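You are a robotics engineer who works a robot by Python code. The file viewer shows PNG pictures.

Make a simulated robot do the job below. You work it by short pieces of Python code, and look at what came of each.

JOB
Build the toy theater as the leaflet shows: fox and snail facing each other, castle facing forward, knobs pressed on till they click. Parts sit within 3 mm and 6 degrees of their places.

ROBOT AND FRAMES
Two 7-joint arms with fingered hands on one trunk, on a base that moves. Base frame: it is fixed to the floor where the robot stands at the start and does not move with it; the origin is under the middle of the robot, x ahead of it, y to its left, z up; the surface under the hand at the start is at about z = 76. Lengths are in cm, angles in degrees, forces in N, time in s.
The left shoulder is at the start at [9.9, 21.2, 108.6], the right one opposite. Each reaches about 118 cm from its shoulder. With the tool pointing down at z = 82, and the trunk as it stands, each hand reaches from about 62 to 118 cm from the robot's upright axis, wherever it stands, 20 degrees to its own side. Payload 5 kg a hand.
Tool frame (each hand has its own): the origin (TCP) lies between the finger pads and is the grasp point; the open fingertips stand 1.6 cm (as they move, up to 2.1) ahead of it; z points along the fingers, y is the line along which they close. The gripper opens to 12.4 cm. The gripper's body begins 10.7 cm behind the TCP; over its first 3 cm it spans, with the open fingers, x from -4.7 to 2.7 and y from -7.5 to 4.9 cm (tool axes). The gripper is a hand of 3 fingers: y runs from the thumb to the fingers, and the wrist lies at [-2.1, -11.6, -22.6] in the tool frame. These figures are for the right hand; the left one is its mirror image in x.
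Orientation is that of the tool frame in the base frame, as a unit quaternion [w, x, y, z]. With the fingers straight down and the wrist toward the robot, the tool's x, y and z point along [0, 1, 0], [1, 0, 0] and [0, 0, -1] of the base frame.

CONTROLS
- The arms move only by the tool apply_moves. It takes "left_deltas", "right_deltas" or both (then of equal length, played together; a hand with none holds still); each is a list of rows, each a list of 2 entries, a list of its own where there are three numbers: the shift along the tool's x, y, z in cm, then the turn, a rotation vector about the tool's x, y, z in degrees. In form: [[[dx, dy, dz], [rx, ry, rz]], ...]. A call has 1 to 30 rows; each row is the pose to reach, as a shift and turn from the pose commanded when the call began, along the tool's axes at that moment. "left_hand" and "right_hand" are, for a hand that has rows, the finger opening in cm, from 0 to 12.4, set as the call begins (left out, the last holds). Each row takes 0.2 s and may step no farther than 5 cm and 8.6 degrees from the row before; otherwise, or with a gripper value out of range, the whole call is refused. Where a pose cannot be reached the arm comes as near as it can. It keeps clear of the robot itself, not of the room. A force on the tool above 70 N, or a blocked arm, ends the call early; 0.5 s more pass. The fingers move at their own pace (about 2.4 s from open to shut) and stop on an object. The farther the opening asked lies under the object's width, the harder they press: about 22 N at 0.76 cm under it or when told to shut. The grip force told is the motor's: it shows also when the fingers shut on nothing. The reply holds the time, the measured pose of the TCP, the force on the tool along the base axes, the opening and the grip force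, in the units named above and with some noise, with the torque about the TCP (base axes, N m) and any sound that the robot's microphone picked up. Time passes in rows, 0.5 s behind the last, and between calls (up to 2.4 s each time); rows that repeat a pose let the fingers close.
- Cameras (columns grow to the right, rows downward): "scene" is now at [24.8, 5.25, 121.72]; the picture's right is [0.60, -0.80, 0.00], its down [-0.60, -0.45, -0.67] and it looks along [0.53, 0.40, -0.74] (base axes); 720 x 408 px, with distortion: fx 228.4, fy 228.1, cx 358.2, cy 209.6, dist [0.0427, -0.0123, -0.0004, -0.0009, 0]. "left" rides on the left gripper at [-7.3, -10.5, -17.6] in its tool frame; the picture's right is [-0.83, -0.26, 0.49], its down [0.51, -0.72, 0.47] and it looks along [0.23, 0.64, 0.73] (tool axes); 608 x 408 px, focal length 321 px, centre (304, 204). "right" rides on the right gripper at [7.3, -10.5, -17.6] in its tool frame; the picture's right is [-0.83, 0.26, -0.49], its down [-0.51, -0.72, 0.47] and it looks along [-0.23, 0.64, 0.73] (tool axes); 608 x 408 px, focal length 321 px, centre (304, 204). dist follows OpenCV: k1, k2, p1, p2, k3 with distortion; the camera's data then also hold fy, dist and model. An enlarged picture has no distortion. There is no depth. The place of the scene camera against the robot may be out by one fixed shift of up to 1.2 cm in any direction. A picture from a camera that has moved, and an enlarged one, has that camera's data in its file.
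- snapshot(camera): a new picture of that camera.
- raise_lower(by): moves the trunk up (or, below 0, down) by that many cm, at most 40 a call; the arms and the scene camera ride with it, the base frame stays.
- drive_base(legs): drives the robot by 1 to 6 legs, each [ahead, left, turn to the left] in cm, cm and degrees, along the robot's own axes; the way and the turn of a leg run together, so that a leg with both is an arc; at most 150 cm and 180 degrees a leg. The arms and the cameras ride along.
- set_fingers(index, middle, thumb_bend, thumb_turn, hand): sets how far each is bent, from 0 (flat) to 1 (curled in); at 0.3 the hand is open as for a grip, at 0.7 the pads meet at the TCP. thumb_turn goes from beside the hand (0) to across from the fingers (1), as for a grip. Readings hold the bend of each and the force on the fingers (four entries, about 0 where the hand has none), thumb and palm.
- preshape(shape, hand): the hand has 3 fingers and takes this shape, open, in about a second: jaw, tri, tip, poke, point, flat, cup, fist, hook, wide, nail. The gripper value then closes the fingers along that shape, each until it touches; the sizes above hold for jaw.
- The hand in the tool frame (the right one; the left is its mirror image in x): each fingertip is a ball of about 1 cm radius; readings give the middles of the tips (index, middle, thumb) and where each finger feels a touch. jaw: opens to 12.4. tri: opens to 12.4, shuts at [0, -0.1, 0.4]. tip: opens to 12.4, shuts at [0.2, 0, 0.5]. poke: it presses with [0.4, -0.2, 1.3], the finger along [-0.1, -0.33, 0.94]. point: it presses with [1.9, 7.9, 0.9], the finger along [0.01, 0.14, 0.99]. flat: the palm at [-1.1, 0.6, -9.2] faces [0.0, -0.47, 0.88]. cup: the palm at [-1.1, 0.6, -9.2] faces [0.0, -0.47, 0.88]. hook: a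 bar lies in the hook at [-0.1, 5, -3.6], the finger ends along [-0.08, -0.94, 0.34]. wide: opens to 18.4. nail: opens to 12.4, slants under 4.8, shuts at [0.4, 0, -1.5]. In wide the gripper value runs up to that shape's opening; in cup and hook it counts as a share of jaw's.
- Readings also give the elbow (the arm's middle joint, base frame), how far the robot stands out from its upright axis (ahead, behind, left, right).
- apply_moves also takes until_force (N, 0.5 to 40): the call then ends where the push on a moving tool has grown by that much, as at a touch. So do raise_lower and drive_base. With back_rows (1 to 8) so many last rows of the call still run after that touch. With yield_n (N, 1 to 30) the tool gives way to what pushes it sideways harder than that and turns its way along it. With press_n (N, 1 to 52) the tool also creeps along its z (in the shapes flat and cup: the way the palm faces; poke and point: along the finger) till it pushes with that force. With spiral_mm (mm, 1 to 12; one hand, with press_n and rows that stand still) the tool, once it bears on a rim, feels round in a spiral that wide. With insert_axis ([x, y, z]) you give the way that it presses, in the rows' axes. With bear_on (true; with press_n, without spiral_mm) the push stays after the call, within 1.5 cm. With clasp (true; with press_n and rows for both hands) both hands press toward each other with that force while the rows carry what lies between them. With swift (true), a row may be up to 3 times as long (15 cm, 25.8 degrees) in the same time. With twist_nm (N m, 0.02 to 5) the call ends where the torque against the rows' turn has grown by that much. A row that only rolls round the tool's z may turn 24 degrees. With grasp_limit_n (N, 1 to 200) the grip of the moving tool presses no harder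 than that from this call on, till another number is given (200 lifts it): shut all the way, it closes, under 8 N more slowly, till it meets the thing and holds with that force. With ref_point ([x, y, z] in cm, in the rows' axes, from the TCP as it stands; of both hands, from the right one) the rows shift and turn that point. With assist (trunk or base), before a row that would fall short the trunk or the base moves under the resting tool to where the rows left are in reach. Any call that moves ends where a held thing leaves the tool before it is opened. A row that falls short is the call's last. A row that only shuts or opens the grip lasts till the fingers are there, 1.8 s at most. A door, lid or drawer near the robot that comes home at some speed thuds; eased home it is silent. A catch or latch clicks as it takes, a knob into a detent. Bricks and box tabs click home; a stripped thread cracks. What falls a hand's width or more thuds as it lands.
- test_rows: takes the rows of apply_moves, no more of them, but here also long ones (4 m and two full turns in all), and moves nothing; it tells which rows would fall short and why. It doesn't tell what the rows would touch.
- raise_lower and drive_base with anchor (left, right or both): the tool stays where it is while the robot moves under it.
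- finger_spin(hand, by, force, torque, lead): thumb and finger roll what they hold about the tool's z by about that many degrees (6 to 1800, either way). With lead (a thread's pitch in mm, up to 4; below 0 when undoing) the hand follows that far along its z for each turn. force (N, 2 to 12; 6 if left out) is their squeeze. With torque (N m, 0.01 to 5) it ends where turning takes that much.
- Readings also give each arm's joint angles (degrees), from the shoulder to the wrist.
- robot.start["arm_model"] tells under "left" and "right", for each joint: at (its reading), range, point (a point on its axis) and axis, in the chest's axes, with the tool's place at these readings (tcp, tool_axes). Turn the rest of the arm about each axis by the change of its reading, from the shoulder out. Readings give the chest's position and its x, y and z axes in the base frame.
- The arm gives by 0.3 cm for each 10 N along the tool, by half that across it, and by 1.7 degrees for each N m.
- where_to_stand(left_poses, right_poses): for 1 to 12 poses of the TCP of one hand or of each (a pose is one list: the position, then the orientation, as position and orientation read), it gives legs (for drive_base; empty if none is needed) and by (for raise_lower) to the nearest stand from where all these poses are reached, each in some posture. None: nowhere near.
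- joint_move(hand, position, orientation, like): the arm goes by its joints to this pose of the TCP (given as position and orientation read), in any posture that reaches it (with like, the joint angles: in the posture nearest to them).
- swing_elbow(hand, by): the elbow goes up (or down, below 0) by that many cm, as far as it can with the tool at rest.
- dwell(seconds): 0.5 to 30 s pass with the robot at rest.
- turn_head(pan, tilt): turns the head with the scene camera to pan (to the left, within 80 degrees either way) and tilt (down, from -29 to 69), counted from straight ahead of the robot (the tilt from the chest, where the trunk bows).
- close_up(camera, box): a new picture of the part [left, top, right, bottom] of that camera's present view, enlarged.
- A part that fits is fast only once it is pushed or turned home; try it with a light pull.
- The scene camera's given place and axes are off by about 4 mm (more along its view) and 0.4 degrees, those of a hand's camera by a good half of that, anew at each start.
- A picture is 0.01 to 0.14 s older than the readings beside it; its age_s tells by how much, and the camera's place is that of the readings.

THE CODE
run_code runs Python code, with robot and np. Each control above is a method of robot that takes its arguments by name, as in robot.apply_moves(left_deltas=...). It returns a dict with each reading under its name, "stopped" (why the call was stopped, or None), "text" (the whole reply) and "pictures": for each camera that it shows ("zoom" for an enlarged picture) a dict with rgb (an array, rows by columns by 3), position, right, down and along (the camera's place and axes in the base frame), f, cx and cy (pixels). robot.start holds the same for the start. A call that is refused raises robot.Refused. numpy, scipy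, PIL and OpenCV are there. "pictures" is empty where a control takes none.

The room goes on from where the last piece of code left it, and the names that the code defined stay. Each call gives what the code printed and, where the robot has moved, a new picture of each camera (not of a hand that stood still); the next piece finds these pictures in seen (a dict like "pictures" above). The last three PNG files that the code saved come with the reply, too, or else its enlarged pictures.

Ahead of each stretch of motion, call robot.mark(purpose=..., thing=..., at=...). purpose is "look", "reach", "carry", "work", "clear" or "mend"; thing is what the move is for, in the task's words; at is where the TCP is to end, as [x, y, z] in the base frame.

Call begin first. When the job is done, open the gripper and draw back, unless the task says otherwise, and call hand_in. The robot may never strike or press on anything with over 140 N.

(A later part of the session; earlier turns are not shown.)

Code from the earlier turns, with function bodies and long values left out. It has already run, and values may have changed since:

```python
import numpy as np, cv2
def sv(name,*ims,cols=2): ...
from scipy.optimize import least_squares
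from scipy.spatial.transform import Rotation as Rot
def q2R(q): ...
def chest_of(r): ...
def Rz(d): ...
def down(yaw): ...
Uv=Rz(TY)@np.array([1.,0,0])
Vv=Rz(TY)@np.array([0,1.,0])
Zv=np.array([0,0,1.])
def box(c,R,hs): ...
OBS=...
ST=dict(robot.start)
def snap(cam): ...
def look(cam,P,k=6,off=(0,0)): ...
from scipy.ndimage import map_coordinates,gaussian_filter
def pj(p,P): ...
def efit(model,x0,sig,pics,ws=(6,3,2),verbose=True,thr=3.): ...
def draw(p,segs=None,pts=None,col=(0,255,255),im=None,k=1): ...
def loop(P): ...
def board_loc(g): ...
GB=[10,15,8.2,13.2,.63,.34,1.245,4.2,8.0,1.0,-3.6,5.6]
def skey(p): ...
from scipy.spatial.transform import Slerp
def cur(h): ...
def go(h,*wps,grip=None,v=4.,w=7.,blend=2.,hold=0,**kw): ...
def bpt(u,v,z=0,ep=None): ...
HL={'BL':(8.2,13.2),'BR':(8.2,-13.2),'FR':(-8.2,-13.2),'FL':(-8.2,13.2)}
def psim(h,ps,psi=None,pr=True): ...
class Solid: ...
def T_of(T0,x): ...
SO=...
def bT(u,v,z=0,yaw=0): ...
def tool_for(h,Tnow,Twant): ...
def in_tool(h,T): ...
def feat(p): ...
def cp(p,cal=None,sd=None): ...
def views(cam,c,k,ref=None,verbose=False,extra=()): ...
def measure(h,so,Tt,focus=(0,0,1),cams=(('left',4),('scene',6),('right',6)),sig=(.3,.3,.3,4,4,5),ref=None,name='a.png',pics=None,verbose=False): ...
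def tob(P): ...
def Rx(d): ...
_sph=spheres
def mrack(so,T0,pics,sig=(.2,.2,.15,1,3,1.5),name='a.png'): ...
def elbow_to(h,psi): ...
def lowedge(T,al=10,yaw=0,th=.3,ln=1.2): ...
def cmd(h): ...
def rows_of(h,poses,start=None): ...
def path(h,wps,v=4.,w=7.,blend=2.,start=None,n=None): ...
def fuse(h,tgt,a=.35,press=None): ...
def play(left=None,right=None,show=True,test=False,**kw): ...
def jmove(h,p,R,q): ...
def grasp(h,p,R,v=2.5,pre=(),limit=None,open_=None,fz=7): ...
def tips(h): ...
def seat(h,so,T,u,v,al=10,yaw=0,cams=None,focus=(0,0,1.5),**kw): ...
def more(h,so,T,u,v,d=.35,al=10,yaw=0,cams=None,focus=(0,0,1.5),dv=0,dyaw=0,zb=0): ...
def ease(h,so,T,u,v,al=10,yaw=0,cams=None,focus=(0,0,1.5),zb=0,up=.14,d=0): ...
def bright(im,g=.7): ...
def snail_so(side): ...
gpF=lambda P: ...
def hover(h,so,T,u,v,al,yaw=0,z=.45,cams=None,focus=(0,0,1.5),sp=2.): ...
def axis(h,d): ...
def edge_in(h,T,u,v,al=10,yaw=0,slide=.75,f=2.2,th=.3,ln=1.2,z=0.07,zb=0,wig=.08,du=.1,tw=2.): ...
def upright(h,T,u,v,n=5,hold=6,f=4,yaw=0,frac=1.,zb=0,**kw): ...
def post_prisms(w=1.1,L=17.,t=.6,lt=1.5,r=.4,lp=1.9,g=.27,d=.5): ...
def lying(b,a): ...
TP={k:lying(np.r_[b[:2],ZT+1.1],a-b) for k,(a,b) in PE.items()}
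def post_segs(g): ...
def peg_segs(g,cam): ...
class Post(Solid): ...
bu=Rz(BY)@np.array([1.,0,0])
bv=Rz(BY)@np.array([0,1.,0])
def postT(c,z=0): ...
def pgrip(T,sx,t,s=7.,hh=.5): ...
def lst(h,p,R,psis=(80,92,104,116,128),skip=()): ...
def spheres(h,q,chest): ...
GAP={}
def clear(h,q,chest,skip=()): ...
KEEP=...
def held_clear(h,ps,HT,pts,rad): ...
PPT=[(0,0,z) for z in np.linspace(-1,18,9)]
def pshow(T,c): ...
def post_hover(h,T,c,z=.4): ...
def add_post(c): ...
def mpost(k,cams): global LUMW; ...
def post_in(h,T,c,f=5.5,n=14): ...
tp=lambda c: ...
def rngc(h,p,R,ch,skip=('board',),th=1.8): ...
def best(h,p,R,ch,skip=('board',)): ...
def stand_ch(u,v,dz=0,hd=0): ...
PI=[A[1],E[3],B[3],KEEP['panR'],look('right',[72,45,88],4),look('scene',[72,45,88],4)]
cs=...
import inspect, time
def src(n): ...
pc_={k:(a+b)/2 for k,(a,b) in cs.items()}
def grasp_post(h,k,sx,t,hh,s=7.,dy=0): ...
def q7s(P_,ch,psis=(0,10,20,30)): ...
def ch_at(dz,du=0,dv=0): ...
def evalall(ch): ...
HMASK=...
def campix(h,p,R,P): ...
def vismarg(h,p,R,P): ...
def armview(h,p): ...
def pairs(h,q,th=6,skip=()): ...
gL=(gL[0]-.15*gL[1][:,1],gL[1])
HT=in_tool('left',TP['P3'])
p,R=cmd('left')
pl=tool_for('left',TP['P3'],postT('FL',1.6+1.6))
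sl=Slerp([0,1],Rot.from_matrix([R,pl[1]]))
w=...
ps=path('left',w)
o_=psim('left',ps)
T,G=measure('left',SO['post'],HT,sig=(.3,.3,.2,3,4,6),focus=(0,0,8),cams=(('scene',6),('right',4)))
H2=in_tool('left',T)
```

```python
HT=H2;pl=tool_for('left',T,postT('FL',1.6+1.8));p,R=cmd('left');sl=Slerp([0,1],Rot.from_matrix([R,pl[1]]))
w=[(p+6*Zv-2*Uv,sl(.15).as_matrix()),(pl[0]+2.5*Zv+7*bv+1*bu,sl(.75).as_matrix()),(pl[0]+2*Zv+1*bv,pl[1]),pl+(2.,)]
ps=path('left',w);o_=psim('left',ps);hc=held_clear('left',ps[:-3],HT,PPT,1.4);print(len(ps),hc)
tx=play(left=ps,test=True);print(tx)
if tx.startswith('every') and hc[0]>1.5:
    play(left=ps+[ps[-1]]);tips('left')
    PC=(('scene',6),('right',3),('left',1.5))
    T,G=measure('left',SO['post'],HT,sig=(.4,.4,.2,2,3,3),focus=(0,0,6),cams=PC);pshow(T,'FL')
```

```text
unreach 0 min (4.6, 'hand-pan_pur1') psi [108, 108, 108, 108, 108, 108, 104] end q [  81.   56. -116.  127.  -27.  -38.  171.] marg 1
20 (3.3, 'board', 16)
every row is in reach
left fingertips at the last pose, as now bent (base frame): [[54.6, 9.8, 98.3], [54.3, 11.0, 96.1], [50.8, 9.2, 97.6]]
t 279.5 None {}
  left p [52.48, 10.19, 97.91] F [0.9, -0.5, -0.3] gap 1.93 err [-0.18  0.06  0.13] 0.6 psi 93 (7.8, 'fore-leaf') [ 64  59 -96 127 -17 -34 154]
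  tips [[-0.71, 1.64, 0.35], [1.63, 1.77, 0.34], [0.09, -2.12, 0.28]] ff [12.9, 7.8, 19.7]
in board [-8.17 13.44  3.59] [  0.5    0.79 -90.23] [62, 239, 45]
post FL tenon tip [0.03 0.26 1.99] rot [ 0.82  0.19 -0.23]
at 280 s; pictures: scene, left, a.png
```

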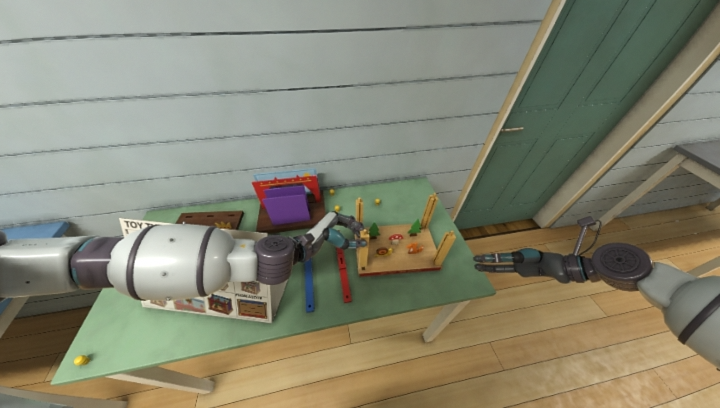

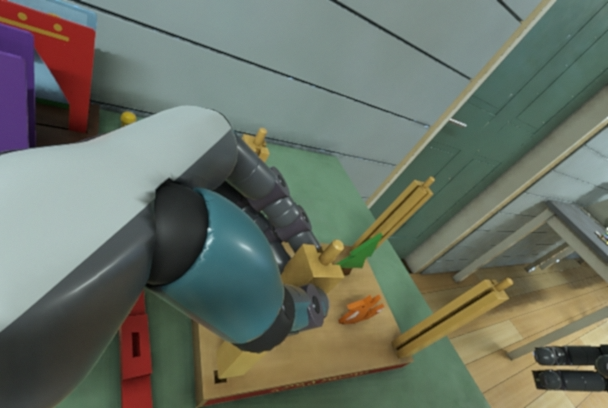

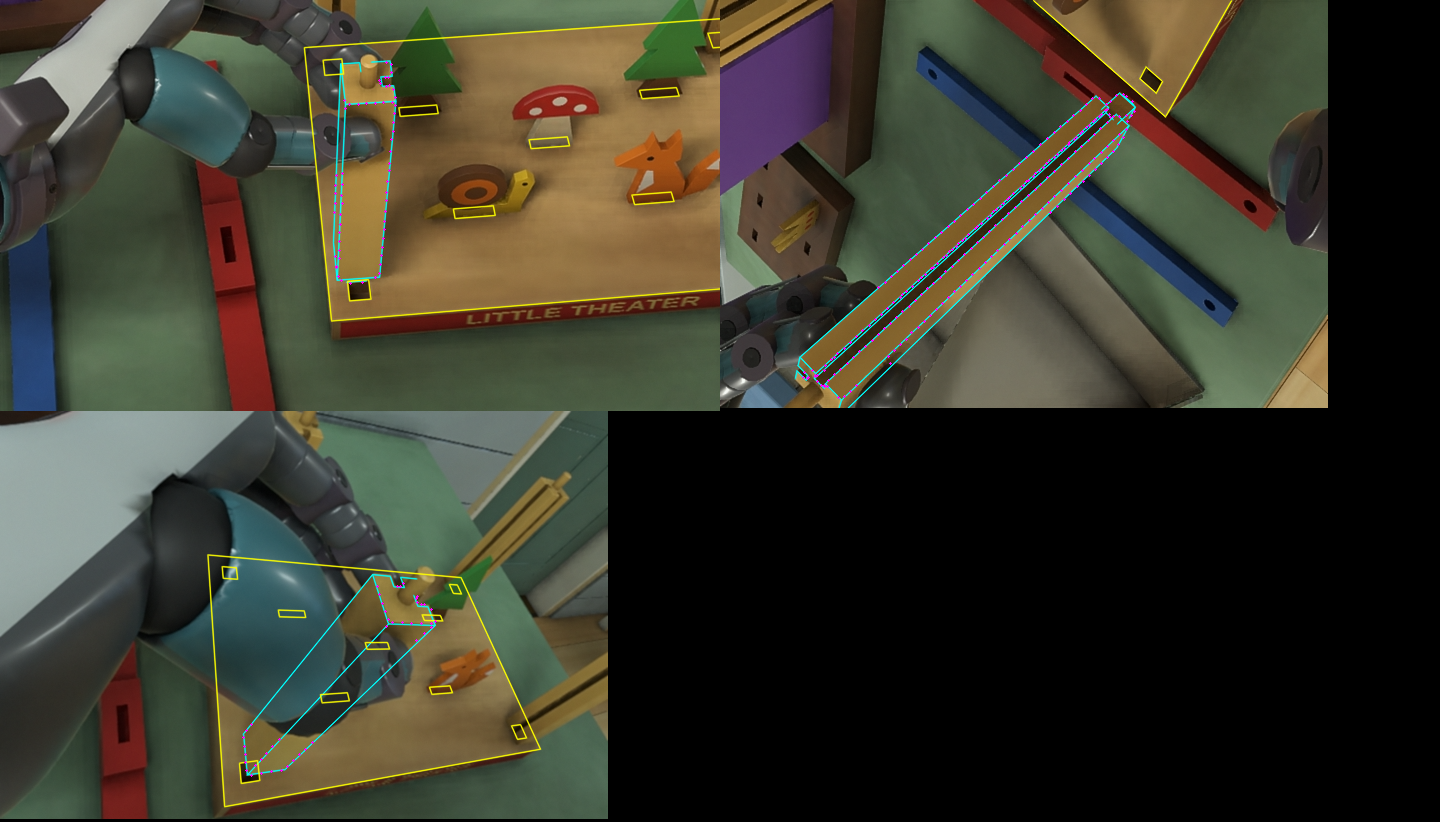

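```python
T=post_hover('left',T,'FL',z=.45)
e=tob(T[0]-1.6*T[1][:,2])-np.r_[HL['FL'],0]
if np.abs(e[:2]).max()<.2:
    robot.mark(purpose='work',thing='front left post',at=(cur('left')[0]-2*Zv).round(1).tolist())
    T=post_in('left',T,'FL',f=4.5,n=16)
```

```text
t 280.6 None {}
  left p [52.39, 10.13, 96.32] F [-0.5, -0.5, 0.1] gap 1.93 err [-0.02 -0.02 -0.04] 0.2 psi 90 (7.2, 'fore-leaf') [ 57  59 -91 126 -19 -32 154]
  tips [[-0.71, 1.64, 0.35], [1.63, 1.77, 0.34], [0.09, -2.12, 0.28]] ff [13.0, 7.7, 19.8]
in board [-8.31 13.12  2.01] [ -0.34   0.14 -89.79] [59, 228, 44]
post FL tenon tip [-0.12 -0.08  0.41] rot [-0.13  0.31  0.21]
t 284.0 None {'left_mean force': [-0.02, 0.27, 1.04]}
  left p [52.59, 10.13, 94.32] F [-0.4, 0.9, 3.5] gap 1.85 err [ 0.19 -0.05 -1.65] 0.4 psi 90 (6.2, 'fore-leaf') [ 54  58 -90 124 -22 -31 155]
  tips [[-0.87, 1.77, 0.52], [1.54, 1.88, 0.35], [-0.02, -2.16, 0.28]] ff [12.5, 8.4, 20.0]
sank 2.0 of 2.01
in board [-8.14 13.14  0.08] [  0.16  -0.17 -90.92] [60, 230, 44]
post FL tenon tip [ 0.06 -0.06 -1.52] rot [-0.   -0.21 -0.92]
at 284 s; pictures: scene, left, a.png
```

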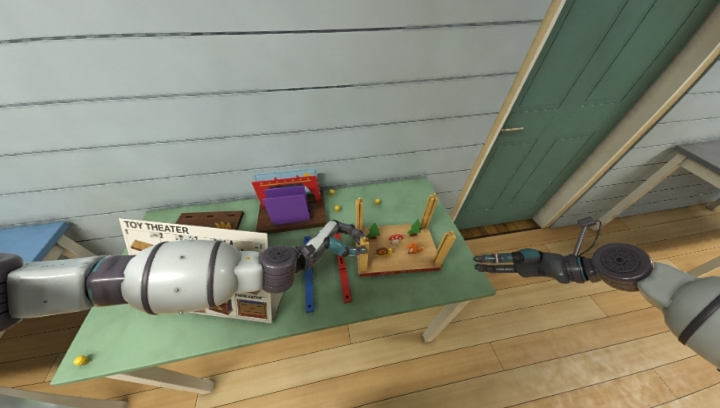

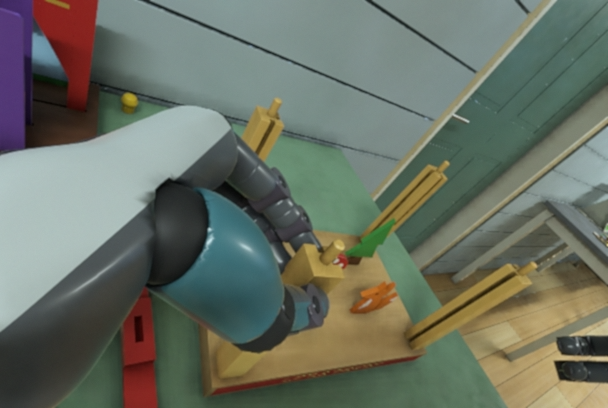

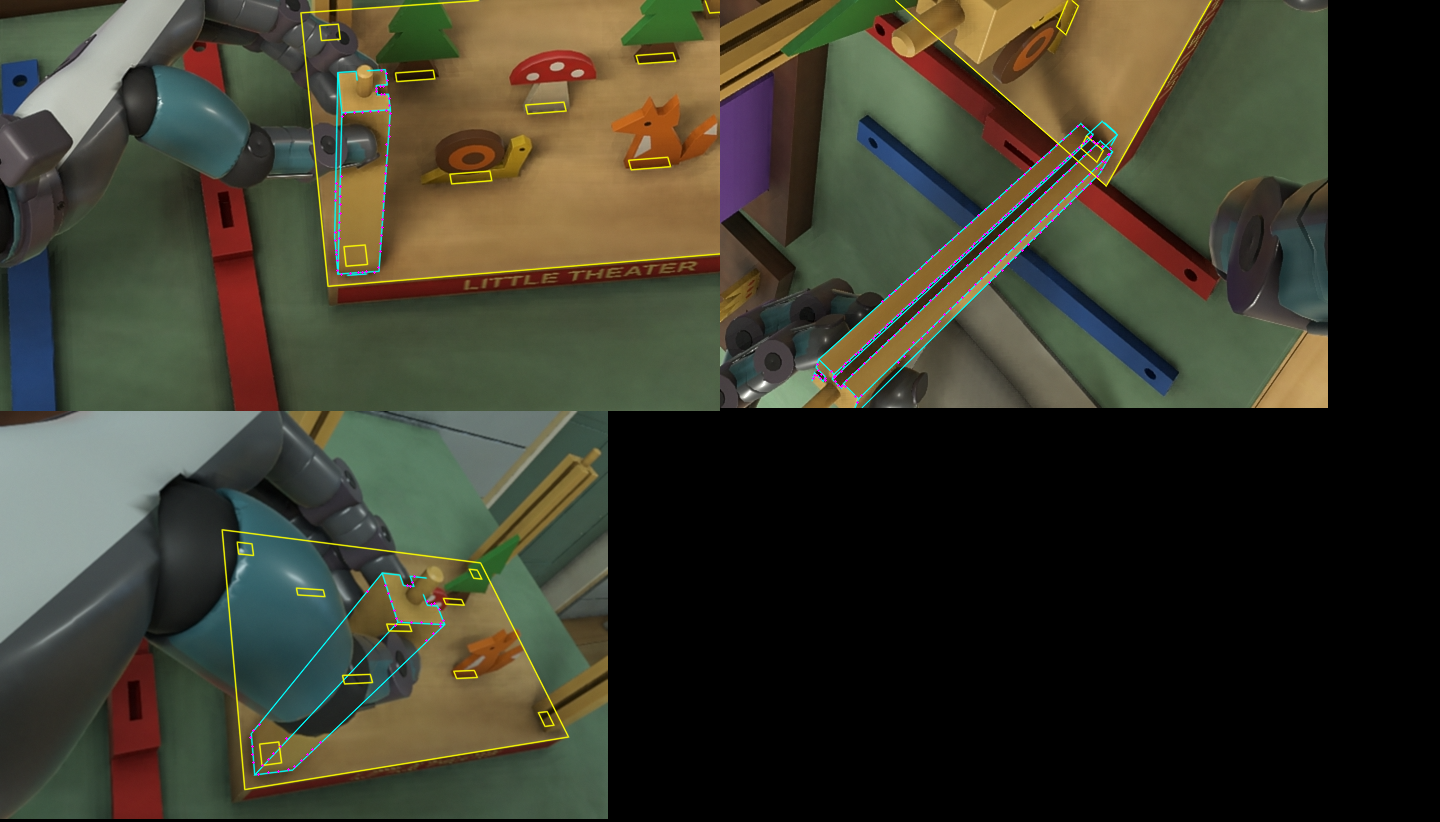

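```python
add_post('FL')
def pansegs(W,th,c,H,full=True):
    poly=[(-W/2,-H+c),(-W/2,-c),(-W/2+c,0),(W/2-c,0),(W/2,-c),(W/2,-H+c),(W/2-c,-H),(-W/2+c,-H)]
    return poly
def panSolid(W,th,c,H): return Solid([(pansegs(W,th,c,H),-th/2,th/2)])
TR={}
for k,(a,b) in cs.items():
    d=a-b;TR[k]=(np.r_[(a+b)[:2]/2,93.25],Rz(np.degrees(np.arctan2(d[1],d[0]))-90))
Lp=[look('left',pc_['pur2']-5*Zv,2.)];Sp=[look('scene',pc_['red']-6*Zv,6)];Rp=[look('right',pc_['red']-6*Zv,3)]
def fitpan(k,pics,W,sig,name='a.png',H=14.5):
    so=panSolid(W,.4,.3,H);base=so.segs.copy();keep=base[:,:,2].min(1)>-H+.35
    vis={id(p):so.vis(TR[k][1].T@(cp(p)['position']-TR[k][0]))&keep for p in pics}
    def m(x,p):
        s=base[vis[id(p)]].copy();s[...,0]*=x[6]/.4
        y=s[...,1];edge=np.abs(y)>W/2-.01;ch_=(np.abs(y)>W/2-.31)&~edge;y[edge]+=np.sign(y[edge])*(x[7]-W)/2;y[ch_]+=np.sign(y[ch_])*((x[7]-W)/2-(x[8]-.3))
        z=s[...,2];z[np.abs(z+.3)<.01]=-x[8];T=T_of(TR[k],x[:6]);return s@T[1].T+T[0]
    x,obs=efit(m,[0]*6+[.4,W,.3],sig,pics,ws=(9,6,3,2),thr=2.5)
    ims=[]
    for p,o_ in zip(pics,obs):
        im=draw(p,m(x,p))
        for _,u,v in o_: cv2.circle(im,(int(round(u)),int(round(v))),1,(255,0,255),-1)
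        ims.append(im)
    sv(name,*ims);return T_of(TR[k],x[:6]),x[6:]
LUMW=.4
T1,d1=fitpan('pur1',KEEP['purL'][:3]+Lp+Sp,14.9,[.3,.3,.3,.3,1,1,.1,.3,.1]);print(T1[0],Rot.from_matrix(T1[1]).as_euler('xyz',degrees=True),d1)
```

```text
fit [0.055, -0.013, 0.146, 0.362, 0.085, -0.931, 0.367, 15.173, 0.296] [(127, 0.29), (86, 0.4), (27, 0.19), (56, 0.84), (74, 0.52)]
[66.63 42.86 93.4 ] [ 0.36  0.09 22.97] [ 0.37 15.17  0.3 ]
at 284 s; pictures: a.png
```

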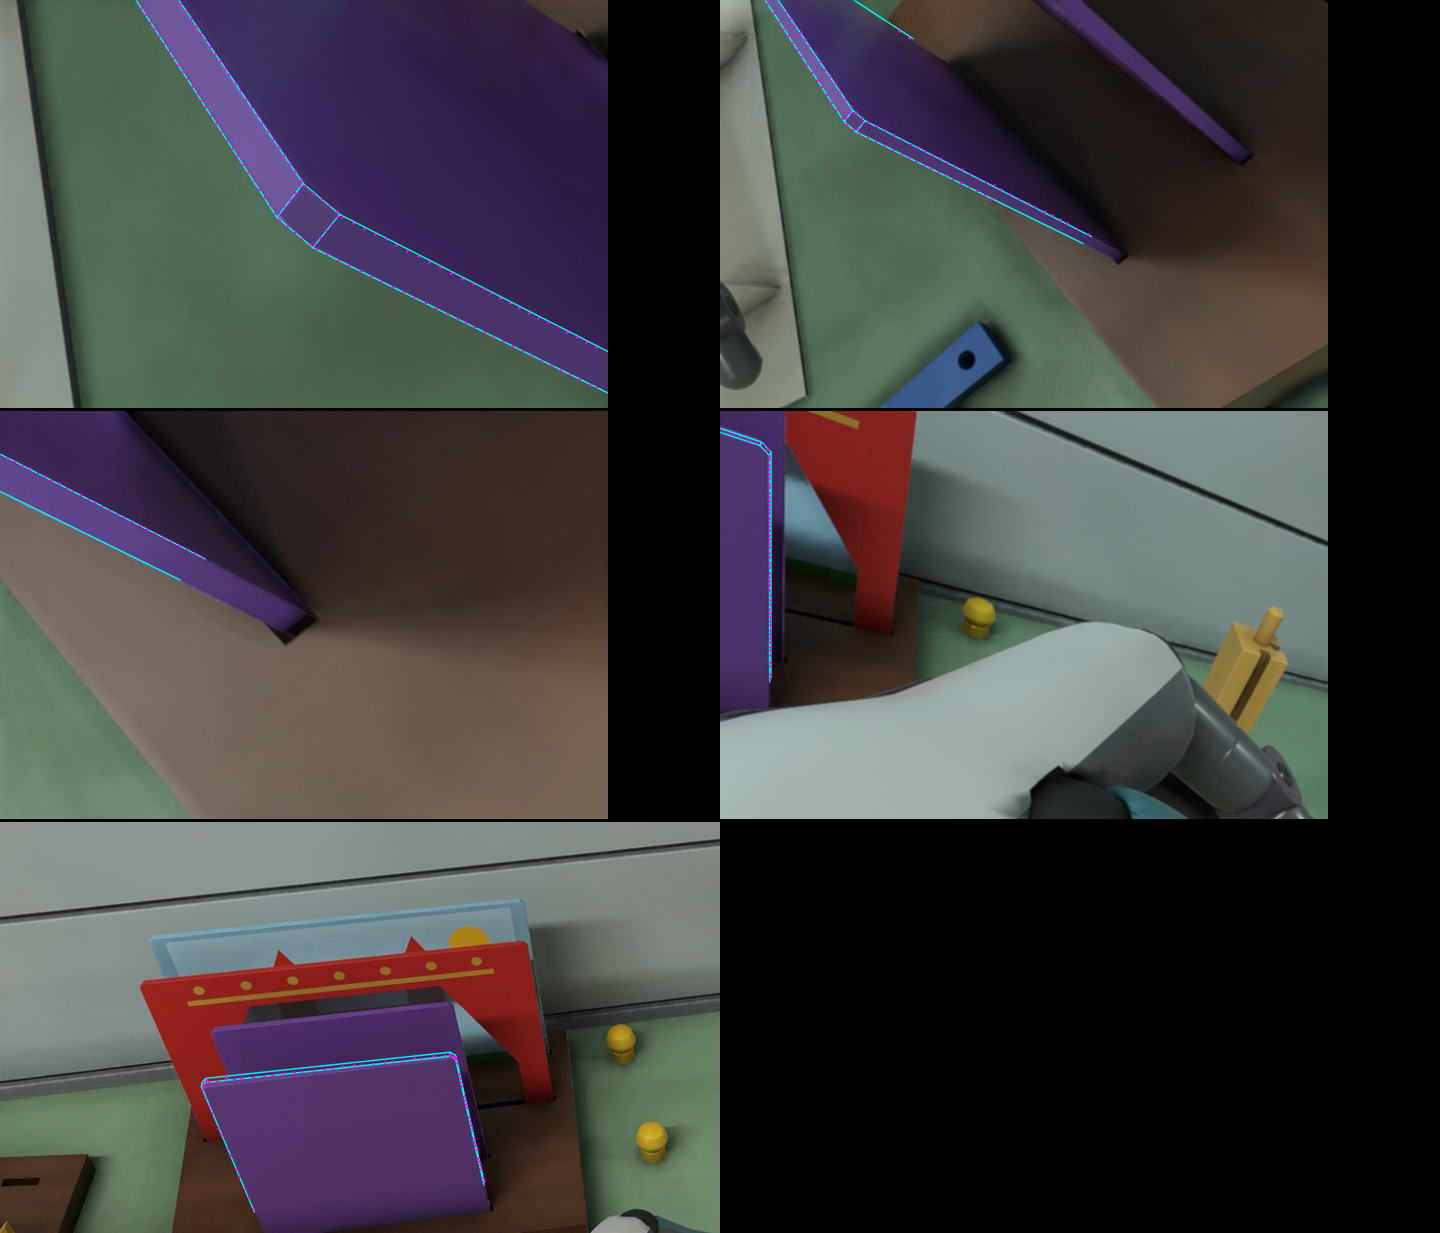

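```python
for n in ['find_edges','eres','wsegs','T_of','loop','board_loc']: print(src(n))
print(SO['post'].pr)
Sp=views('scene',pc_['red']-6*Zv,6,verbose=True,extra=[bpt(0,0,0)])[:1]
Tb,db=fitpan('back',Sp+Rp+[p for p in PI if p['cam']!='scene'][:2],24.9,[.3,.3,.2,.3,1,1,.01,.2,.01]);print(Tb[0],Rot.from_matrix(Tb[1]).as_euler('xyz',degrees=True),db)
```

```text
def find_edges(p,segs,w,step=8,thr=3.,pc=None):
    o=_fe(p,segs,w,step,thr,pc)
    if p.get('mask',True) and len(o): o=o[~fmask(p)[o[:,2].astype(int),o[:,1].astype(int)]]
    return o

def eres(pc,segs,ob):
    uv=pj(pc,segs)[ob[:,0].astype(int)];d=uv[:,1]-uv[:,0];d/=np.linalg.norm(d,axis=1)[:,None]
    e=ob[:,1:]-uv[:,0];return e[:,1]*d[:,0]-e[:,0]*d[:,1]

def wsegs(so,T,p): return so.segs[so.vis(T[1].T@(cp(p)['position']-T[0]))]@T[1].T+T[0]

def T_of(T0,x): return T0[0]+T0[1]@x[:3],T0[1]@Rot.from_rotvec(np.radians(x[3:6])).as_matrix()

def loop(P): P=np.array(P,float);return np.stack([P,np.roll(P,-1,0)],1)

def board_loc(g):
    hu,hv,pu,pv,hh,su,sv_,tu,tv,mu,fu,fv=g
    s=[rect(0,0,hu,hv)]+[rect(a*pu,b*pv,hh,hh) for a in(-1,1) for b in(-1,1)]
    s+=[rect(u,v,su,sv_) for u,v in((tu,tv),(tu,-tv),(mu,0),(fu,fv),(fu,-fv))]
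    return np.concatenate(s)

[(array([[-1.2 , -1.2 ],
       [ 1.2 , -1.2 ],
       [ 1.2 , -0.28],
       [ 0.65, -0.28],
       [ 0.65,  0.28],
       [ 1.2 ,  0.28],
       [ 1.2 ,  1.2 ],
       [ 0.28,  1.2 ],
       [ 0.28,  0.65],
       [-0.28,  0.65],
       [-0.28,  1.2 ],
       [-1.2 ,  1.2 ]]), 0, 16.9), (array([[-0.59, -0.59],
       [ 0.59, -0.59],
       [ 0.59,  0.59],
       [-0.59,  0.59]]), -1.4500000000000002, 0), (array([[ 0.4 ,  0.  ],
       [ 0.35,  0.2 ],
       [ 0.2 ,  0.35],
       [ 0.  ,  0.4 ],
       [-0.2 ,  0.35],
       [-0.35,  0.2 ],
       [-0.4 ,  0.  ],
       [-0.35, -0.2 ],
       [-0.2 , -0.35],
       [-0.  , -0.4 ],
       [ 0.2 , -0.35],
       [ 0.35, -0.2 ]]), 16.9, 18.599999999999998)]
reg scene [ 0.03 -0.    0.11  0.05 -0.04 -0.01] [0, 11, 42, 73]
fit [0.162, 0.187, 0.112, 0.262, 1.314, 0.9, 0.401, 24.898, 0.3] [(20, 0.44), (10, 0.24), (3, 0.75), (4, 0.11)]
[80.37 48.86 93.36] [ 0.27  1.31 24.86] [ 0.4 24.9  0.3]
at 284 s; pictures: a.png
```

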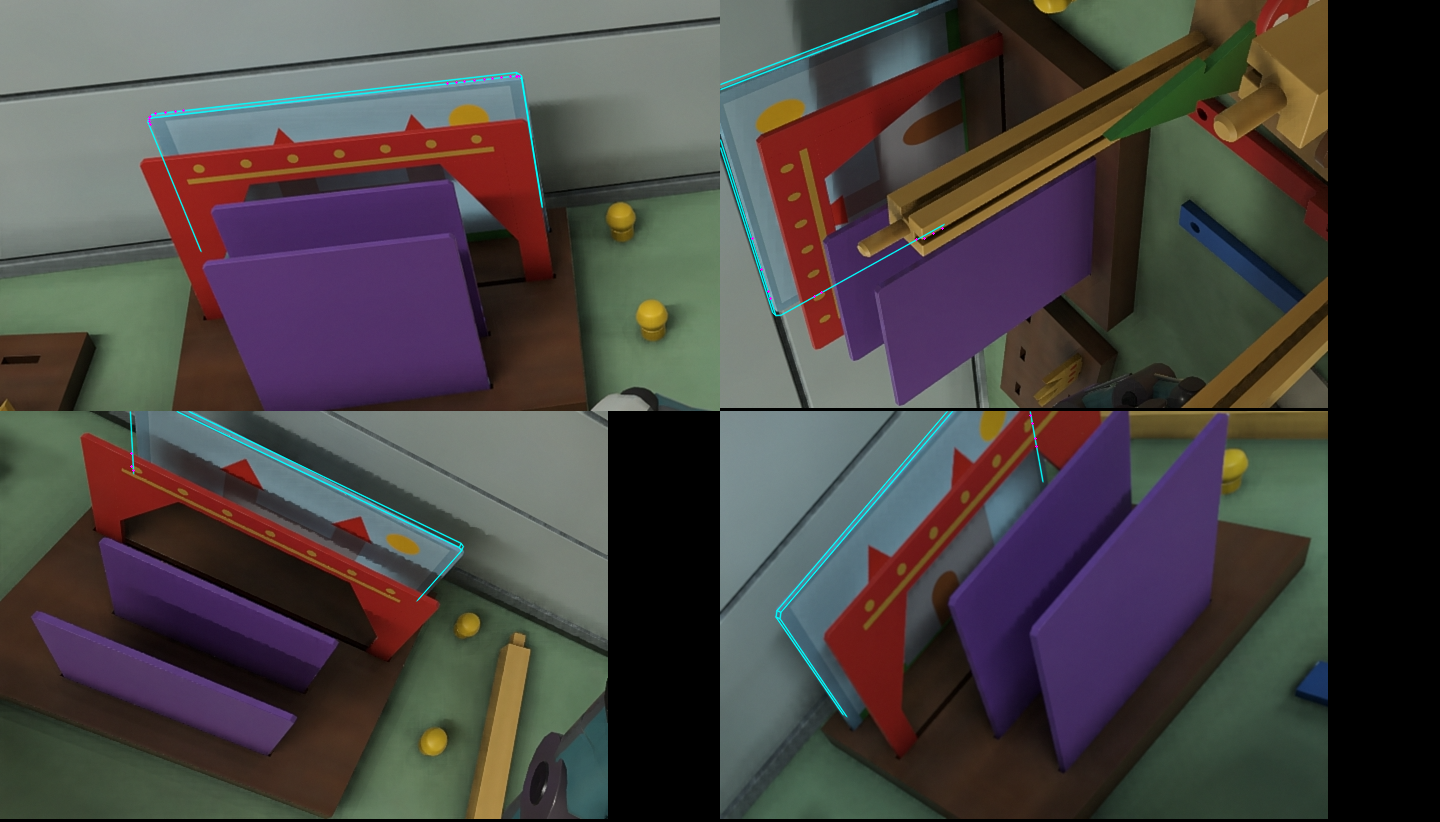

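```python
def cvx(poly,a,b,ax=0):
    poly=np.array(poly,float)
    if np.sum(poly[:,0]*np.roll(poly[:,1],-1)-poly[:,1]*np.roll(poly[:,0],-1))<0: poly=poly[::-1]
    d=np.roll(poly,-1,0)-poly;n=np.c_[d[:,1],-d[:,0]];n/=np.linalg.norm(n,axis=1)[:,None]
    N=np.vstack([np.c_[np.zeros(len(n)),n],[1,0,0],[-1,0,0]]);D=np.r_[(n*poly).sum(1),b,-a]
    return (N if ax==0 else N[:,[1,2,0]]),D
def rc(x0,x1,y0,y1): return [(x0,y0),(x1,y0),(x1,y1),(x0,y1)]
def circ(r,n=16,c=(0,0)): a=np.arange(n)*2*np.pi/n;return np.c_[c[0]+r*np.cos(a),c[1]+r*np.sin(a)]
def prsegs(poly,a,b,ax=0,vert=True):
    poly=np.array(poly,float);n=len(poly);s=[loop(np.c_[np.full(n,x),poly]) for x in (a,b)]
    if vert: s.append(np.stack([np.c_[np.full(n,a),poly],np.c_[np.full(n,b),poly]],1))
    s=np.concatenate(s);return s if ax==0 else s[...,[1,2,0]]
def hidden(P,cam,N,D,eps=.006):
    d=cam-P;num=D-eps-P@N.T;den=d@N.T
    with np.errstate(all='ignore'): t=num/den
    t0=np.where(den<-1e-12,t,0).max(1).clip(0);t1=np.where(den>1e-12,t,1).min(1)
    return (t0<t1)&~((np.abs(den)<=1e-12)&(num<0)).any(1)
MD={}
MD['post']=dict(segs=prsegs(SO['post'].pr[0][0],0,16.9,2),occ=[cvx(r,0,16.9,2) for r in (rc(-1.2,.65,-1.2,.65),rc(0,1.2,-1.2,-.28),rc(.28,1.2,.28,1.2),rc(-1.2,-.28,0,1.2))]+[cvx(circ(.4),16.8,18.7,2)],cyl=[((0,0),.4,17.1,18.5)])
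def panmd(W,H,th=.37,c=.3):
    poly=[(y,z+H) for y,z in pansegs(W,th,c,H)];return dict(segs=prsegs(poly,-th/2,th/2),occ=[cvx(poly,-th/2,th/2)],W=W,H=H)
MD['board']=dict(segs=np.concatenate([board_loc(GB)[:4]]),occ=[cvx(rc(-10,10,-15,15),-3,0,2)])
MD['figs']=dict(segs=np.zeros((0,2,3)),occ=[cvx(rc(v-w,v+w,0,h_),u-.3,u+.3) for u,v,w,h_ in ((4.2,8,2.2,9),(4.2,-8,2.2,9),(1,0,2.5,5),(-3.6,5.6,3,4),(-3.6,-5.6,3.5,6))])
def hand_sph(st,h):
    p=np.array(st[h+'_position']);R=q2R(st[h+'_orientation']);sx=1 if h=='right' else -1;C=[];r=[]
    for i,t in enumerate(np.array(st[h+'_fingertips'])):
        if i<2: ch_=[t,t+[0,1.1,-1.8],[t[0],t[1]*.5+3.6,-4.5],[t[0],4,-9.5]];rr=[1.15,1.25,1.3,1.5]
        else: ch_=[t,t+[0,-.5,-2.5],[0,t[1]*.6-2.2,-6],[-.5*sx,-4,-10]];rr=[1.15,1.3,1.8,2.6]
        for j in range(3):
            for f in (0,.33,.66): C.append(np.array(ch_[j])*(1-f)+np.array(ch_[j+1])*f);r.append(rr[j]*(1-f)+rr[j+1]*f)
    C=p+np.array(C)@R.T;P_,r_,nm=_sph(h,st[h+'_joint angles'],chest_of(st));return np.vstack([C,P_]),np.r_[r,r_]
def samples(objs,p,pc,step=7):
    cam=pc['position'];H,W=p['rgb'].shape[:2];out=[]
    for i,ob in enumerate(objs):
        md=ob['md'];T=ob['T'];sg=md['segs']
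        cl=T[1].T@(cam-T[0])
        for c,r,z0,z1 in md.get('cyl',[]):
            d=cl[:2]-c;n=np.array([-d[1],d[0]])/np.linalg.norm(d)*(r+.003);sg=np.concatenate([sg,[[[*(c+s*n),z0],[*(c+s*n),z1]] for s in (1,-1)]])
        if not len(sg): continue
        w=sg@T[1].T+T[0];z=np.maximum((w.mean(1)-cam)@pc['along'],5);L=np.linalg.norm(sg[:,1]-sg[:,0],axis=1)
        dw=(w[:,1]-w[:,0])/L[:,None];vd=w.mean(1)-cam;vd/=np.linalg.norm(vd,axis=1)[:,None];px=L*np.linalg.norm(np.cross(dw,vd),axis=1)*p['f']/z
        K=np.where(px<6,0,np.maximum((px/(step*np.maximum(1,(px/60)**.5))).astype(int),1));idx=np.repeat(np.arange(len(sg)),K)
        if not len(idx): continue
        f=np.concatenate([.5+((np.arange(k)+.5)/k-.5)*max(1-4/x,.3) for k,x in zip(K,px) if k]);Pl=sg[idx,0]+f[:,None]*(sg[idx,1]-sg[idx,0]);Pw=Pl@T[1].T+T[0]
        uv=pj(pc,Pw);ok=((Pw-cam)@pc['along']>3)&(uv[:,0]>4)&(uv[:,0]<W-5)&(uv[:,1]>4)&(uv[:,1]<H-5)
        if 'use' in ob: ok&=ob['use'](Pl)
        Pl,Pw,idx,uv=Pl[ok],Pw[ok],idx[ok],uv[ok];ok=np.ones(len(Pl),bool)
        for o2 in objs:
            Q=(Pw-o2['T'][0])@o2['T'][1];c2=o2['T'][1].T@(cam-o2['T'][0])
            for N,D in o2['md']['occ']: ok&=~hidden(Q,c2,N,D,.006 if o2 is ob else -.02 if o2['md'] is not MD['board'] else .15)
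        for h in ('left','right'):
            if p['cam']==h:
                full=(uv-[p['cx'],p['cy']])*321/p['f']+[304,204];ok&=np.array([cv2.pointPolygonTest(HMASK[h],(float(a),float(b)),False)<0 for a,b in full],bool)
            else:
                C,r=p.setdefault('sp'+h,hand_sph(p['st'],h));d=cam-Pw;Ld=np.linalg.norm(d,axis=1);d/=Ld[:,None];e=C[None]-Pw[:,None];t=np.clip((e*d[:,None]).sum(2),0,Ld[:,None])
                ok&=~(np.linalg.norm(e-t[...,None]*d[:,None],axis=2)<r).any(1)
        Pl,Pw,idx,uv=Pl[ok],Pw[ok],idx[ok],uv[ok];d=pj(pc,Pw+.02*dw[idx])-uv;d/=np.linalg.norm(d,axis=1)[:,None]+1e-12
        out.append((np.full(len(Pl),i),Pl,uv,np.c_[-d[:,1],d[:,0]]))
    if not out: return np.zeros(0,int),np.zeros((0,3)),np.zeros((0,2)),np.zeros((0,2))
    return [np.concatenate(x) for x in zip(*out)]
def seek(p,uv,n,w,thr=2.2):
    k='sm%g'%LUMW
    if k not in p: p[k]=gaussian_filter(feat(p),(.9,.9,0))
    im=p[k];ts=np.arange(-w-1.5,w+1.51,.5);d=np.c_[n[:,1],-n[:,0]];pr=0
    for o in (-2,-1,0,1,2):
        q=uv[:,None]+ts[None,:,None]*n[:,None]+o*d[:,None];pr=pr+np.stack([map_coordinates(im[...,c],[q[...,1],q[...,0]],order=1,mode='nearest') for c in range(3)],2)/5
    g=np.linalg.norm(pr[:,2:]-pr[:,:-2],axis=2);t=ts[1:-1];pk=(g[:,1:-1]>=g[:,:-2])&(g[:,1:-1]>g[:,2:])&(g[:,1:-1]>thr)
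    sc=np.where(pk,np.sqrt(g[:,1:-1])*np.exp(-.5*(t[1:-1]/(.8*w))**2),0);j=sc.argmax(1)+1;i=np.arange(len(j));ok=sc.max(1)>0
    a,b,c=g[i,j-1],g[i,j],g[i,j+1];return ok,t[j]+.25*(a-c)/(a-2*b+c-1e-9)
def mfit(objs,pics,ws=(.35,.2,.1,.06,.04),sp=.1,sr=.1,name='a.png',showi=None,verbose=True,thr=2.2,cols=2):
    cams=sorted(set(skey(p) for p in pics));T0=[o['T'] for o in objs];no=len(objs)
    sig=np.r_[np.concatenate([np.array(o.get('sig',np.zeros(6)),float) for o in objs]),np.tile([sp]*3+[sr]*3,len(cams))];fr=sig>0;x=np.zeros(len(sig))
    base=[dict(p) for p in pics];dc0=[p.get('dc',np.zeros(6)) for p in pics]
    for j,c in enumerate(cams): x[6*no+6*j:6*no+6*j+6]=[d for d,p in zip(dc0,pics) if skey(p)==c][0]
    def pcs(x):
        o=[];cache={}
        for p in pics:
            k=skey(p)
            if k not in cache: j=6*no+6*cams.index(k);cache[k]=cp({**{a:p[a] for a in('cam','st','position','right','down','along')},'dc':x[j:j+6]})
            o.append({**{a:p[a] for a in('f','fy','cx','cy','dist') if a in p},**{a:cache[k][a] for a in('position','right','down','along')}})
        return o
    def Ts(x): return [T_of(T0[i],x[6*i:6*i+6]) for i in range(no)]
    for w in ws:
        for o,T in zip(objs,Ts(x)): o['T']=T
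        dat=[]
        for p,pc in zip(pics,pcs(x)):
            oi,Pl,uv,n=samples(objs,p,pc)
            if not len(oi): dat.append(None);continue
            z=np.median([(objs[i]['T'][0]+objs[i]['T'][1]@P-pc['position'])@pc['along'] for i,P in zip(oi[::5],Pl[::5])]);wp=max(w*p['f']/z,1.6)
            if wp>11: dat.append(None);continue
            ok,t=seek(p,uv,n,wp,thr);dat.append((oi[ok],Pl[ok],(uv+t[:,None]*n)[ok],n[ok],max(wp/4,.6),uv))
        def res(z):
            TT=Ts(z);Rm=np.array([t[1] for t in TT]);tm=np.array([t[0] for t in TT])
            return [None if d is None else ((pj(pc,np.einsum('nij,nj->ni',Rm[d[0]],d[1])+tm[d[0]])-d[2])*d[3]).sum(1) for d,pc in zip(dat,pcs(z))]
        def f(y):
            z=x.copy();z[fr]=y;r=np.concatenate([e/d[4] for e,d in zip(res(z),dat) if d is not None]);return np.r_[np.sign(r)*np.sqrt(np.log1p(r*r))*.6,y/sig[fr]]
        s=least_squares(f,x[fr],max_nfev=14,x_scale=sig[fr]);x[fr]=s.x
    for o,T in zip(objs,Ts(x)): o['T']=T
    rs_=res(x);ims=[];inl=np.zeros(no,int)
    for k,(p,pc,d,e) in enumerate(zip(pics,pcs(x),dat,rs_)):
        j=6*no+6*cams.index(skey(p));p['dc']=x[j:j+6].copy()
        if d is not None: inl+=np.bincount(d[0][np.abs(e)<1],minlength=no)
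        if showi is None or k in showi:
            im=bright(p['rgb'],.8);oi,Pl,uv,n=samples(objs,p,pc,step=2.5)
            for (a,b),i in zip(uv,oi): cv2.circle(im,(int(a*16),int(b*16)),10,[(0,255,255),(255,255,0),(0,255,0)][min(i,2) if i<1 else 1],-1,cv2.LINE_AA,4)
            ims.append(im)
    if name and ims: sv(name,*ims,cols=cols)
    if verbose: print('inliers',inl,[None if e is None or not len(e) else (len(e),round(float(np.median(np.abs(e))),2)) for e in rs_])
    return inl
PT={c:postT(c) for c in HL}
def fixed_objs(free=(),sg=(.03,.03,.01,.5,.5,1.5)):
    o=[dict(n=c,md=MD['post'],T=PT[c],sig=sg if c in free else np.zeros(6)) for c in HL]
    return o+[dict(n='board',md=MD['board'],T=bT(0,0,0)),dict(n='figs',md=MD['figs'],T=bT(0,0,0))]+[dict(n=k,md=v[0],T=v[1]) for k,v in PLACED.items()]
PLACED={}
def ptop(c,T=None): T=T or PT[c];return tob(T[0]+16.9*T[1][:,2])-np.r_[HL[c],16.9],round(float(Rot.from_matrix(postT(c)[1].T@T[1]).as_rotvec(degrees=True)[2]),1)
LUMW=.7
pics=[look('scene',bpt(0,0,8),5),snap('right'),snap('left')]+[look('right',bpt(*HL[c],14),5) for c in ('BL','BR','FR')]+[look('left',bpt(*HL[c],14),4) for c in ('BL','BR','FR')]
ob=fixed_objs(free=HL);t0=time.time();mfit(ob,pics,cols=3);print(time.time()-t0)
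for o_ in ob[:4]: print(o_['n'],ptop(o_['n'],o_['T']))
print([np.round(p['dc'],2) for p in pics[:3]])
```

```text
inliers [379 478 412 137  71   0] [(374, 0.32), (321, 0.43), (208, 0.58), (171, 0.24), (159, 0.69), (157, 0.48), (78, 0.53), (151, 0.4), (141, 0.65)]
6.507459402084351
BL (array([0.03, 0.04, 0.01]), 0.3)
BR (array([ 0.02,  0.  , -0.  ]), 0.8)
FR (array([-0.01, -0.01, -0.  ]), 0.4)
FL (array([-0.  ,  0.03, -0.  ]), -0.6)
[array([-0.07, -0.03,  0.04,  0.02,  0.  , -0.01]), array([-0.08, -0.  , -0.02, -0.08,  0.03,  0.03]), array([-0.08,  0.1 , -0.07, -0.03,  0.04, -0.11])]
at 284 s; pictures: none, as the robot has not moved
```

```python
for o_ in ob[:4]: PT[o_['n']]=o_['T']
PH=16.8
MD['long']=panmd(24.95,PH);MD['short']=panmd(14.95,PH)
def redmd(W,H,th=.37,c=.3,leg=2.3,yb=6.6,zk=6.5,zt=13.2):
    poly=[(-W/2,c),(-W/2,H-c),(-W/2+c,H),(W/2-c,H),(W/2,H-c),(W/2,c),(W/2-c,0),(W/2-leg,0),(W/2-leg,zk),(yb,zt),(-yb,zt),(-W/2+leg,zk),(-W/2+leg,0),(-W/2+c,0)]
    sg=prsegs(poly,-th/2,th/2);keep=(np.abs(sg[...,1]).min(1)>W/2-c-.01)|(sg[...,2].min(1)>H-.5)|(sg[...,2].max(1)<.01)
    occ=[cvx([(-W/2,zt),(-W/2,H-c),(-W/2+c,H),(W/2-c,H),(W/2,H-c),(W/2,zt)],-th/2,th/2)]
    for s in (1,-1): occ+=[cvx([(s*W/2,c),(s*(W/2-c),0),(s*(W/2-leg),0),(s*(W/2-leg),zt+.1),(s*W/2,zt+.1)],-th/2,th/2),cvx([(s*(W/2-leg+.1),zk),(s*yb,zt+.1),(s*(W/2-leg+.1),zt+.1)],-th/2,th/2)]
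    return dict(segs=sg[keep],occ=occ,W=W,H=H,all=sg)
MD['red']=redmd(24.95,PH)
PK={'pur1':'short','pur2':'short','red':'red','back':'long'}
RP={k:(TR[k][0]+[0,0,.1-PH],Rz(23.7)) for k in TR}
def rack_objs(sig=(.2,.2,.1,.15,.8,.6)): return [dict(n=k,md=MD[PK[k]],T=RP[k],sig=sig,use=lambda P:P[:,2]>2.6) for k in RP]
pics=[look('scene',pc_['red']-6*Zv,6),look('scene',bpt(0,10,8),3.5),look('right',pc_['red']-6*Zv,3),snap('right'),KEEP['purL'][1],KEEP['purL'][3],KEEP['panR2'][0]]
for p in pics: p.pop('dc',None)
ob=rack_objs()+fixed_objs()
mfit(ob,pics,ws=(.45,.3,.2,.1,.06),showi=(0,2,4,6))
for o_ in ob[:4]: print(o_['n'],o_['T'][0]+PH*o_['T'][1][:,2],Rot.from_matrix(o_['T'][1]).as_euler('xyz',degrees=True))
```

```text
inliers [317 172 174 172 400 171 205 140  79   0] [(273, 0.45), (427, 0.32), (412, 0.27), (422, 0.45), (83, 0.27), (92, 0.37), (351, 0.3)]
pur1 [66.48 42.68 93.33] [-0.    0.05 23.31]
pur2 [71.05 44.62 93.4 ] [-0.07  0.02 23.34]
red [76.11 46.83 93.25] [ 0.16  0.6  23.96]
back [80.22 48.54 93.4 ] [-0.04 -0.12 23.16]
at 284 s; pictures: a.png
```

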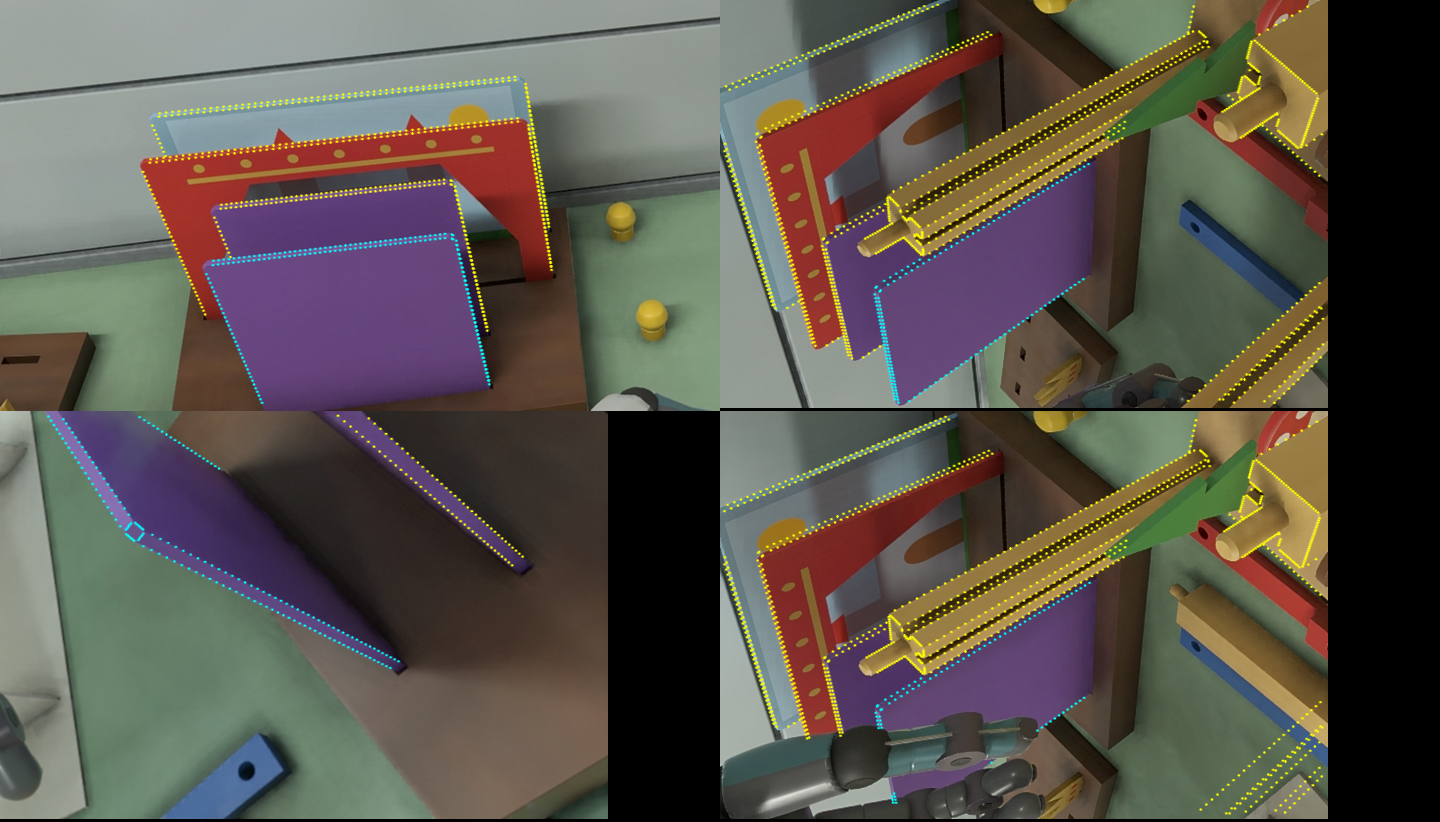

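```python
e_=Rz(23.3)[:,0]
for i,k in enumerate(('pur1','pur2','red','back')):
    RP[k]=(np.array([66.48,42.67,93.37-PH])+5*i*e_*.997,Rz(23.3));OBS['pan_'+k]=box(RP[k][0]+PH/2*Zv,RP[k][1],[.2,MD[PK[k]]['W']/2,PH/2])
def pangrip(T,d=2.,yaw=0): return T[0]+T[1]@[0,-.3*np.cos(np.radians(yaw)),PH-d],T[1]@down(yaw)
gB=pangrip(RP['back']);p,R=cmd('left');sl=Slerp([0,1],Rot.from_matrix([R,gB[1]]))
GAP['left']=3.7
pl_=[(p,R)]*3+path('left',[(p-3.5*R[:,2]+1*Zv,R,1.8),(p+8*bv+9*Zv,sl(.3).as_matrix()),(gB[0]+12*Zv-14*Uv-3*Vv,sl(.95).as_matrix()),(gB[0]+6*Zv,gB[1])],blend=2)
for psi in (90,75,60):
    o_=psim('left',pl_[5:],psi=psi);print([None if x is None else (int(x[0]),x[2][0],x[2][1]) for x in o_[::2]])
print(len(pl_),play(left=pl_,test=True));lst('left',*gB,psis=(50,65,80,95,110),skip=['pan_'+k for k in RP])
```

```text
unreach 0 min (1.4, 'tip-postFL') psi [92, 96, 96, 96, 96, 96] end q [ 87.  48. -95.  78.  53. -53.  61.] marg 8
[(92, 1.4, 'tip-postFL'), (96, 4.9, 'tip-postFL'), (96, 8.6, 'hand-leaf'), (96, 9.6, 'hand-leaf'), (96, 10.0, 'tip-pan_pur1'), (96, 8.5, 'tip-pan_pur1'), (96, 7.1, 'tip-pan_red'), (96, 3.9, 'tip-pan_back'), (96, 3.2, 'tip-pan_red')]
unreach 0 min (1.4, 'tip-postFL') psi [89, 93, 93, 93, 93, 93] end q [ 84.  48. -90.  78.  51. -55.  59.] marg 8
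[(89, 1.4, 'tip-postFL'), (93, 4.9, 'tip-postFL'), (93, 8.6, 'hand-leaf'), (93, 9.6, 'hand-leaf'), (93, 10.0, 'tip-pan_pur1'), (93, 8.5, 'tip-pan_pur1'), (93, 7.1, 'tip-pan_red'), (93, 3.9, 'tip-pan_back'), (93, 3.2, 'tip-pan_red')]
unreach 0 min (1.4, 'tip-postFL') psi [76, 80, 80, 80, 80, 80] end q [ 73.  47. -72.  78.  45. -61.  53.] marg 8
[(76, 1.4, 'tip-postFL'), (80, 4.9, 'tip-postFL'), (80, 8.6, 'hand-leaf'), (80, 9.6, 'hand-leaf'), (80, 10.0, 'tip-pan_pur1'), (80, 8.5, 'tip-pan_pur1'), (80, 7.1, 'tip-pan_red'), (80, 3.9, 'tip-pan_back'), (80, 3.2, 'tip-pan_red')]
22 every row is in reach
left fingertips at the last pose, as now bent (base frame): [[82.2, 48.2, 96.8], [81.4, 50.4, 96.9], [78.4, 47.4, 97.0]]
   50.0 [  51   35  -35   75 -153   68 -144] (1.7, 'fore-leaf')
   50.0 [ 51  35 -35  75  27 -68  36] (1.7, 'fore-leaf')
   65.0 [  58   41  -52   75 -145   63 -135] (5.1, 'fore-leaf')
   65.0 [ 58  41 -52  75  35 -63  45] (5.1, 'fore-leaf')
   80.0 [  69   45  -71   75 -138   57 -127] (5.3, 'tip-wall')
   80.0 [ 69  45 -71  75  42 -57  53] (5.4, 'tip-wall')
   95.0 [  81   46  -92   75 -131   50 -119] (5.3, 'tip-wall')
   95.0 [ 81  46 -92  75  49 -50  61] (5.4, 'tip-wall')
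   110.0 [  93   45 -113   75 -125   43 -111] (5.3, 'tip-wall')
   110.0 [  93   45 -113   75   55  -43   69] (5.4, 'tip-wall')
at 284 s; pictures: scene
```

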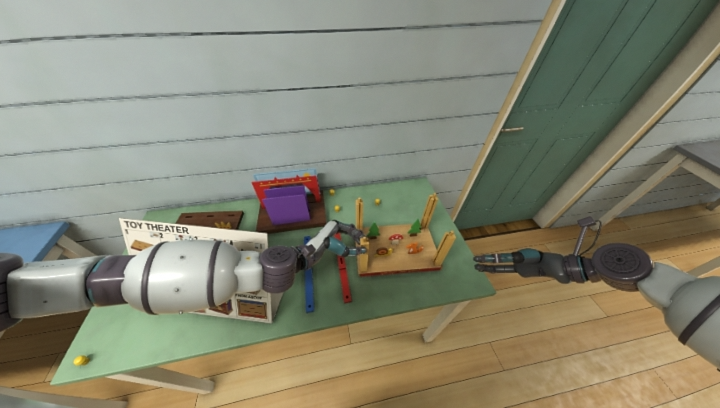

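```python
robot.mark(purpose='clear',thing='front left post',at=pl_[7][0].round(1).tolist())
play(left=pl_[:8],left_hand=3.9)
robot.mark(purpose='reach',thing='backdrop',at=gB[0].round(1).tolist())
play(left=pl_[8:],left_hand=1.9);GAP.clear();tips('left')
pics=[look('scene',pc_['red']-6*Zv,6),look('scene',bpt(0,10,8),3.5),look('right',pc_['red']-6*Zv,3),snap('right'),snap('left'),look('left',cs['back'][1]-3*Zv+3*Vv,2)]
ob=rack_objs()+fixed_objs(free=('FL',))
mfit(ob,pics,ws=(.35,.2,.1,.06),showi=(0,2,4,5))
for o_ in ob[:4]: print(o_['n'],o_['T'][0]+PH*o_['T'][1][:,2],Rot.from_matrix(o_['T'][1]).as_euler('xyz',degrees=True))
print(ptop('FL',ob[7]['T']),[np.round(p['dc'],2) for p in pics[::2]])
```

```text
t 287.6 None {}
  left p [50.61, 15.71, 100.37] F [0.2, 0.3, 0.0] gap 4.01 err [-0.02 -0.02 -0.24] 0.3 psi 95 (4.8, 'tip-postFL') [ 67  67 -94 134   2 -37 135]
t 290.9 None {}
  left p [80.53, 48.25, 97.31] F [-0.3, -0.6, -0.3] gap 1.82 err [ 0.2  -0.06 -0.06] 0.3 psi 104 (3.1, 'tip-pan_red') [  94   47 -106   78   56  -50   64]
  tips [[-0.73, 2.01, 0.43], [1.6, 1.88, 0.36], [-0.01, -2.09, 0.49]] ff [0.0, 0.0, 0.0]
inliers [170 125 197 168 275 169 159 140  79   0] [(267, 0.48), (455, 0.32), (429, 0.32), (419, 0.45), (70, 0.28), (62, 0.46)]
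pur1 [66.47 42.64 93.35] [ 0.01  0.03 23.29]
pur2 [71.05 44.61 93.37] [-0.09 -0.46 23.26]
red [75.82 46.67 93.43] [ 0.07  0.11 23.26]
back [80.38 48.92 93.29] [ 0.02  0.19 23.24]
(array([-0.04,  0.  ,  0.  ]), -1.4) [array([-0.08,  0.  ,  0.16,  0.04,  0.05,  0.01]), array([-0.11, -0.02,  0.11, -0.17,  0.03, -0.1 ]), array([-0.11,  0.06,  0.2 , -0.05, -0.04,  0.01])]
at 291 s; pictures: scene, left, a.png
```

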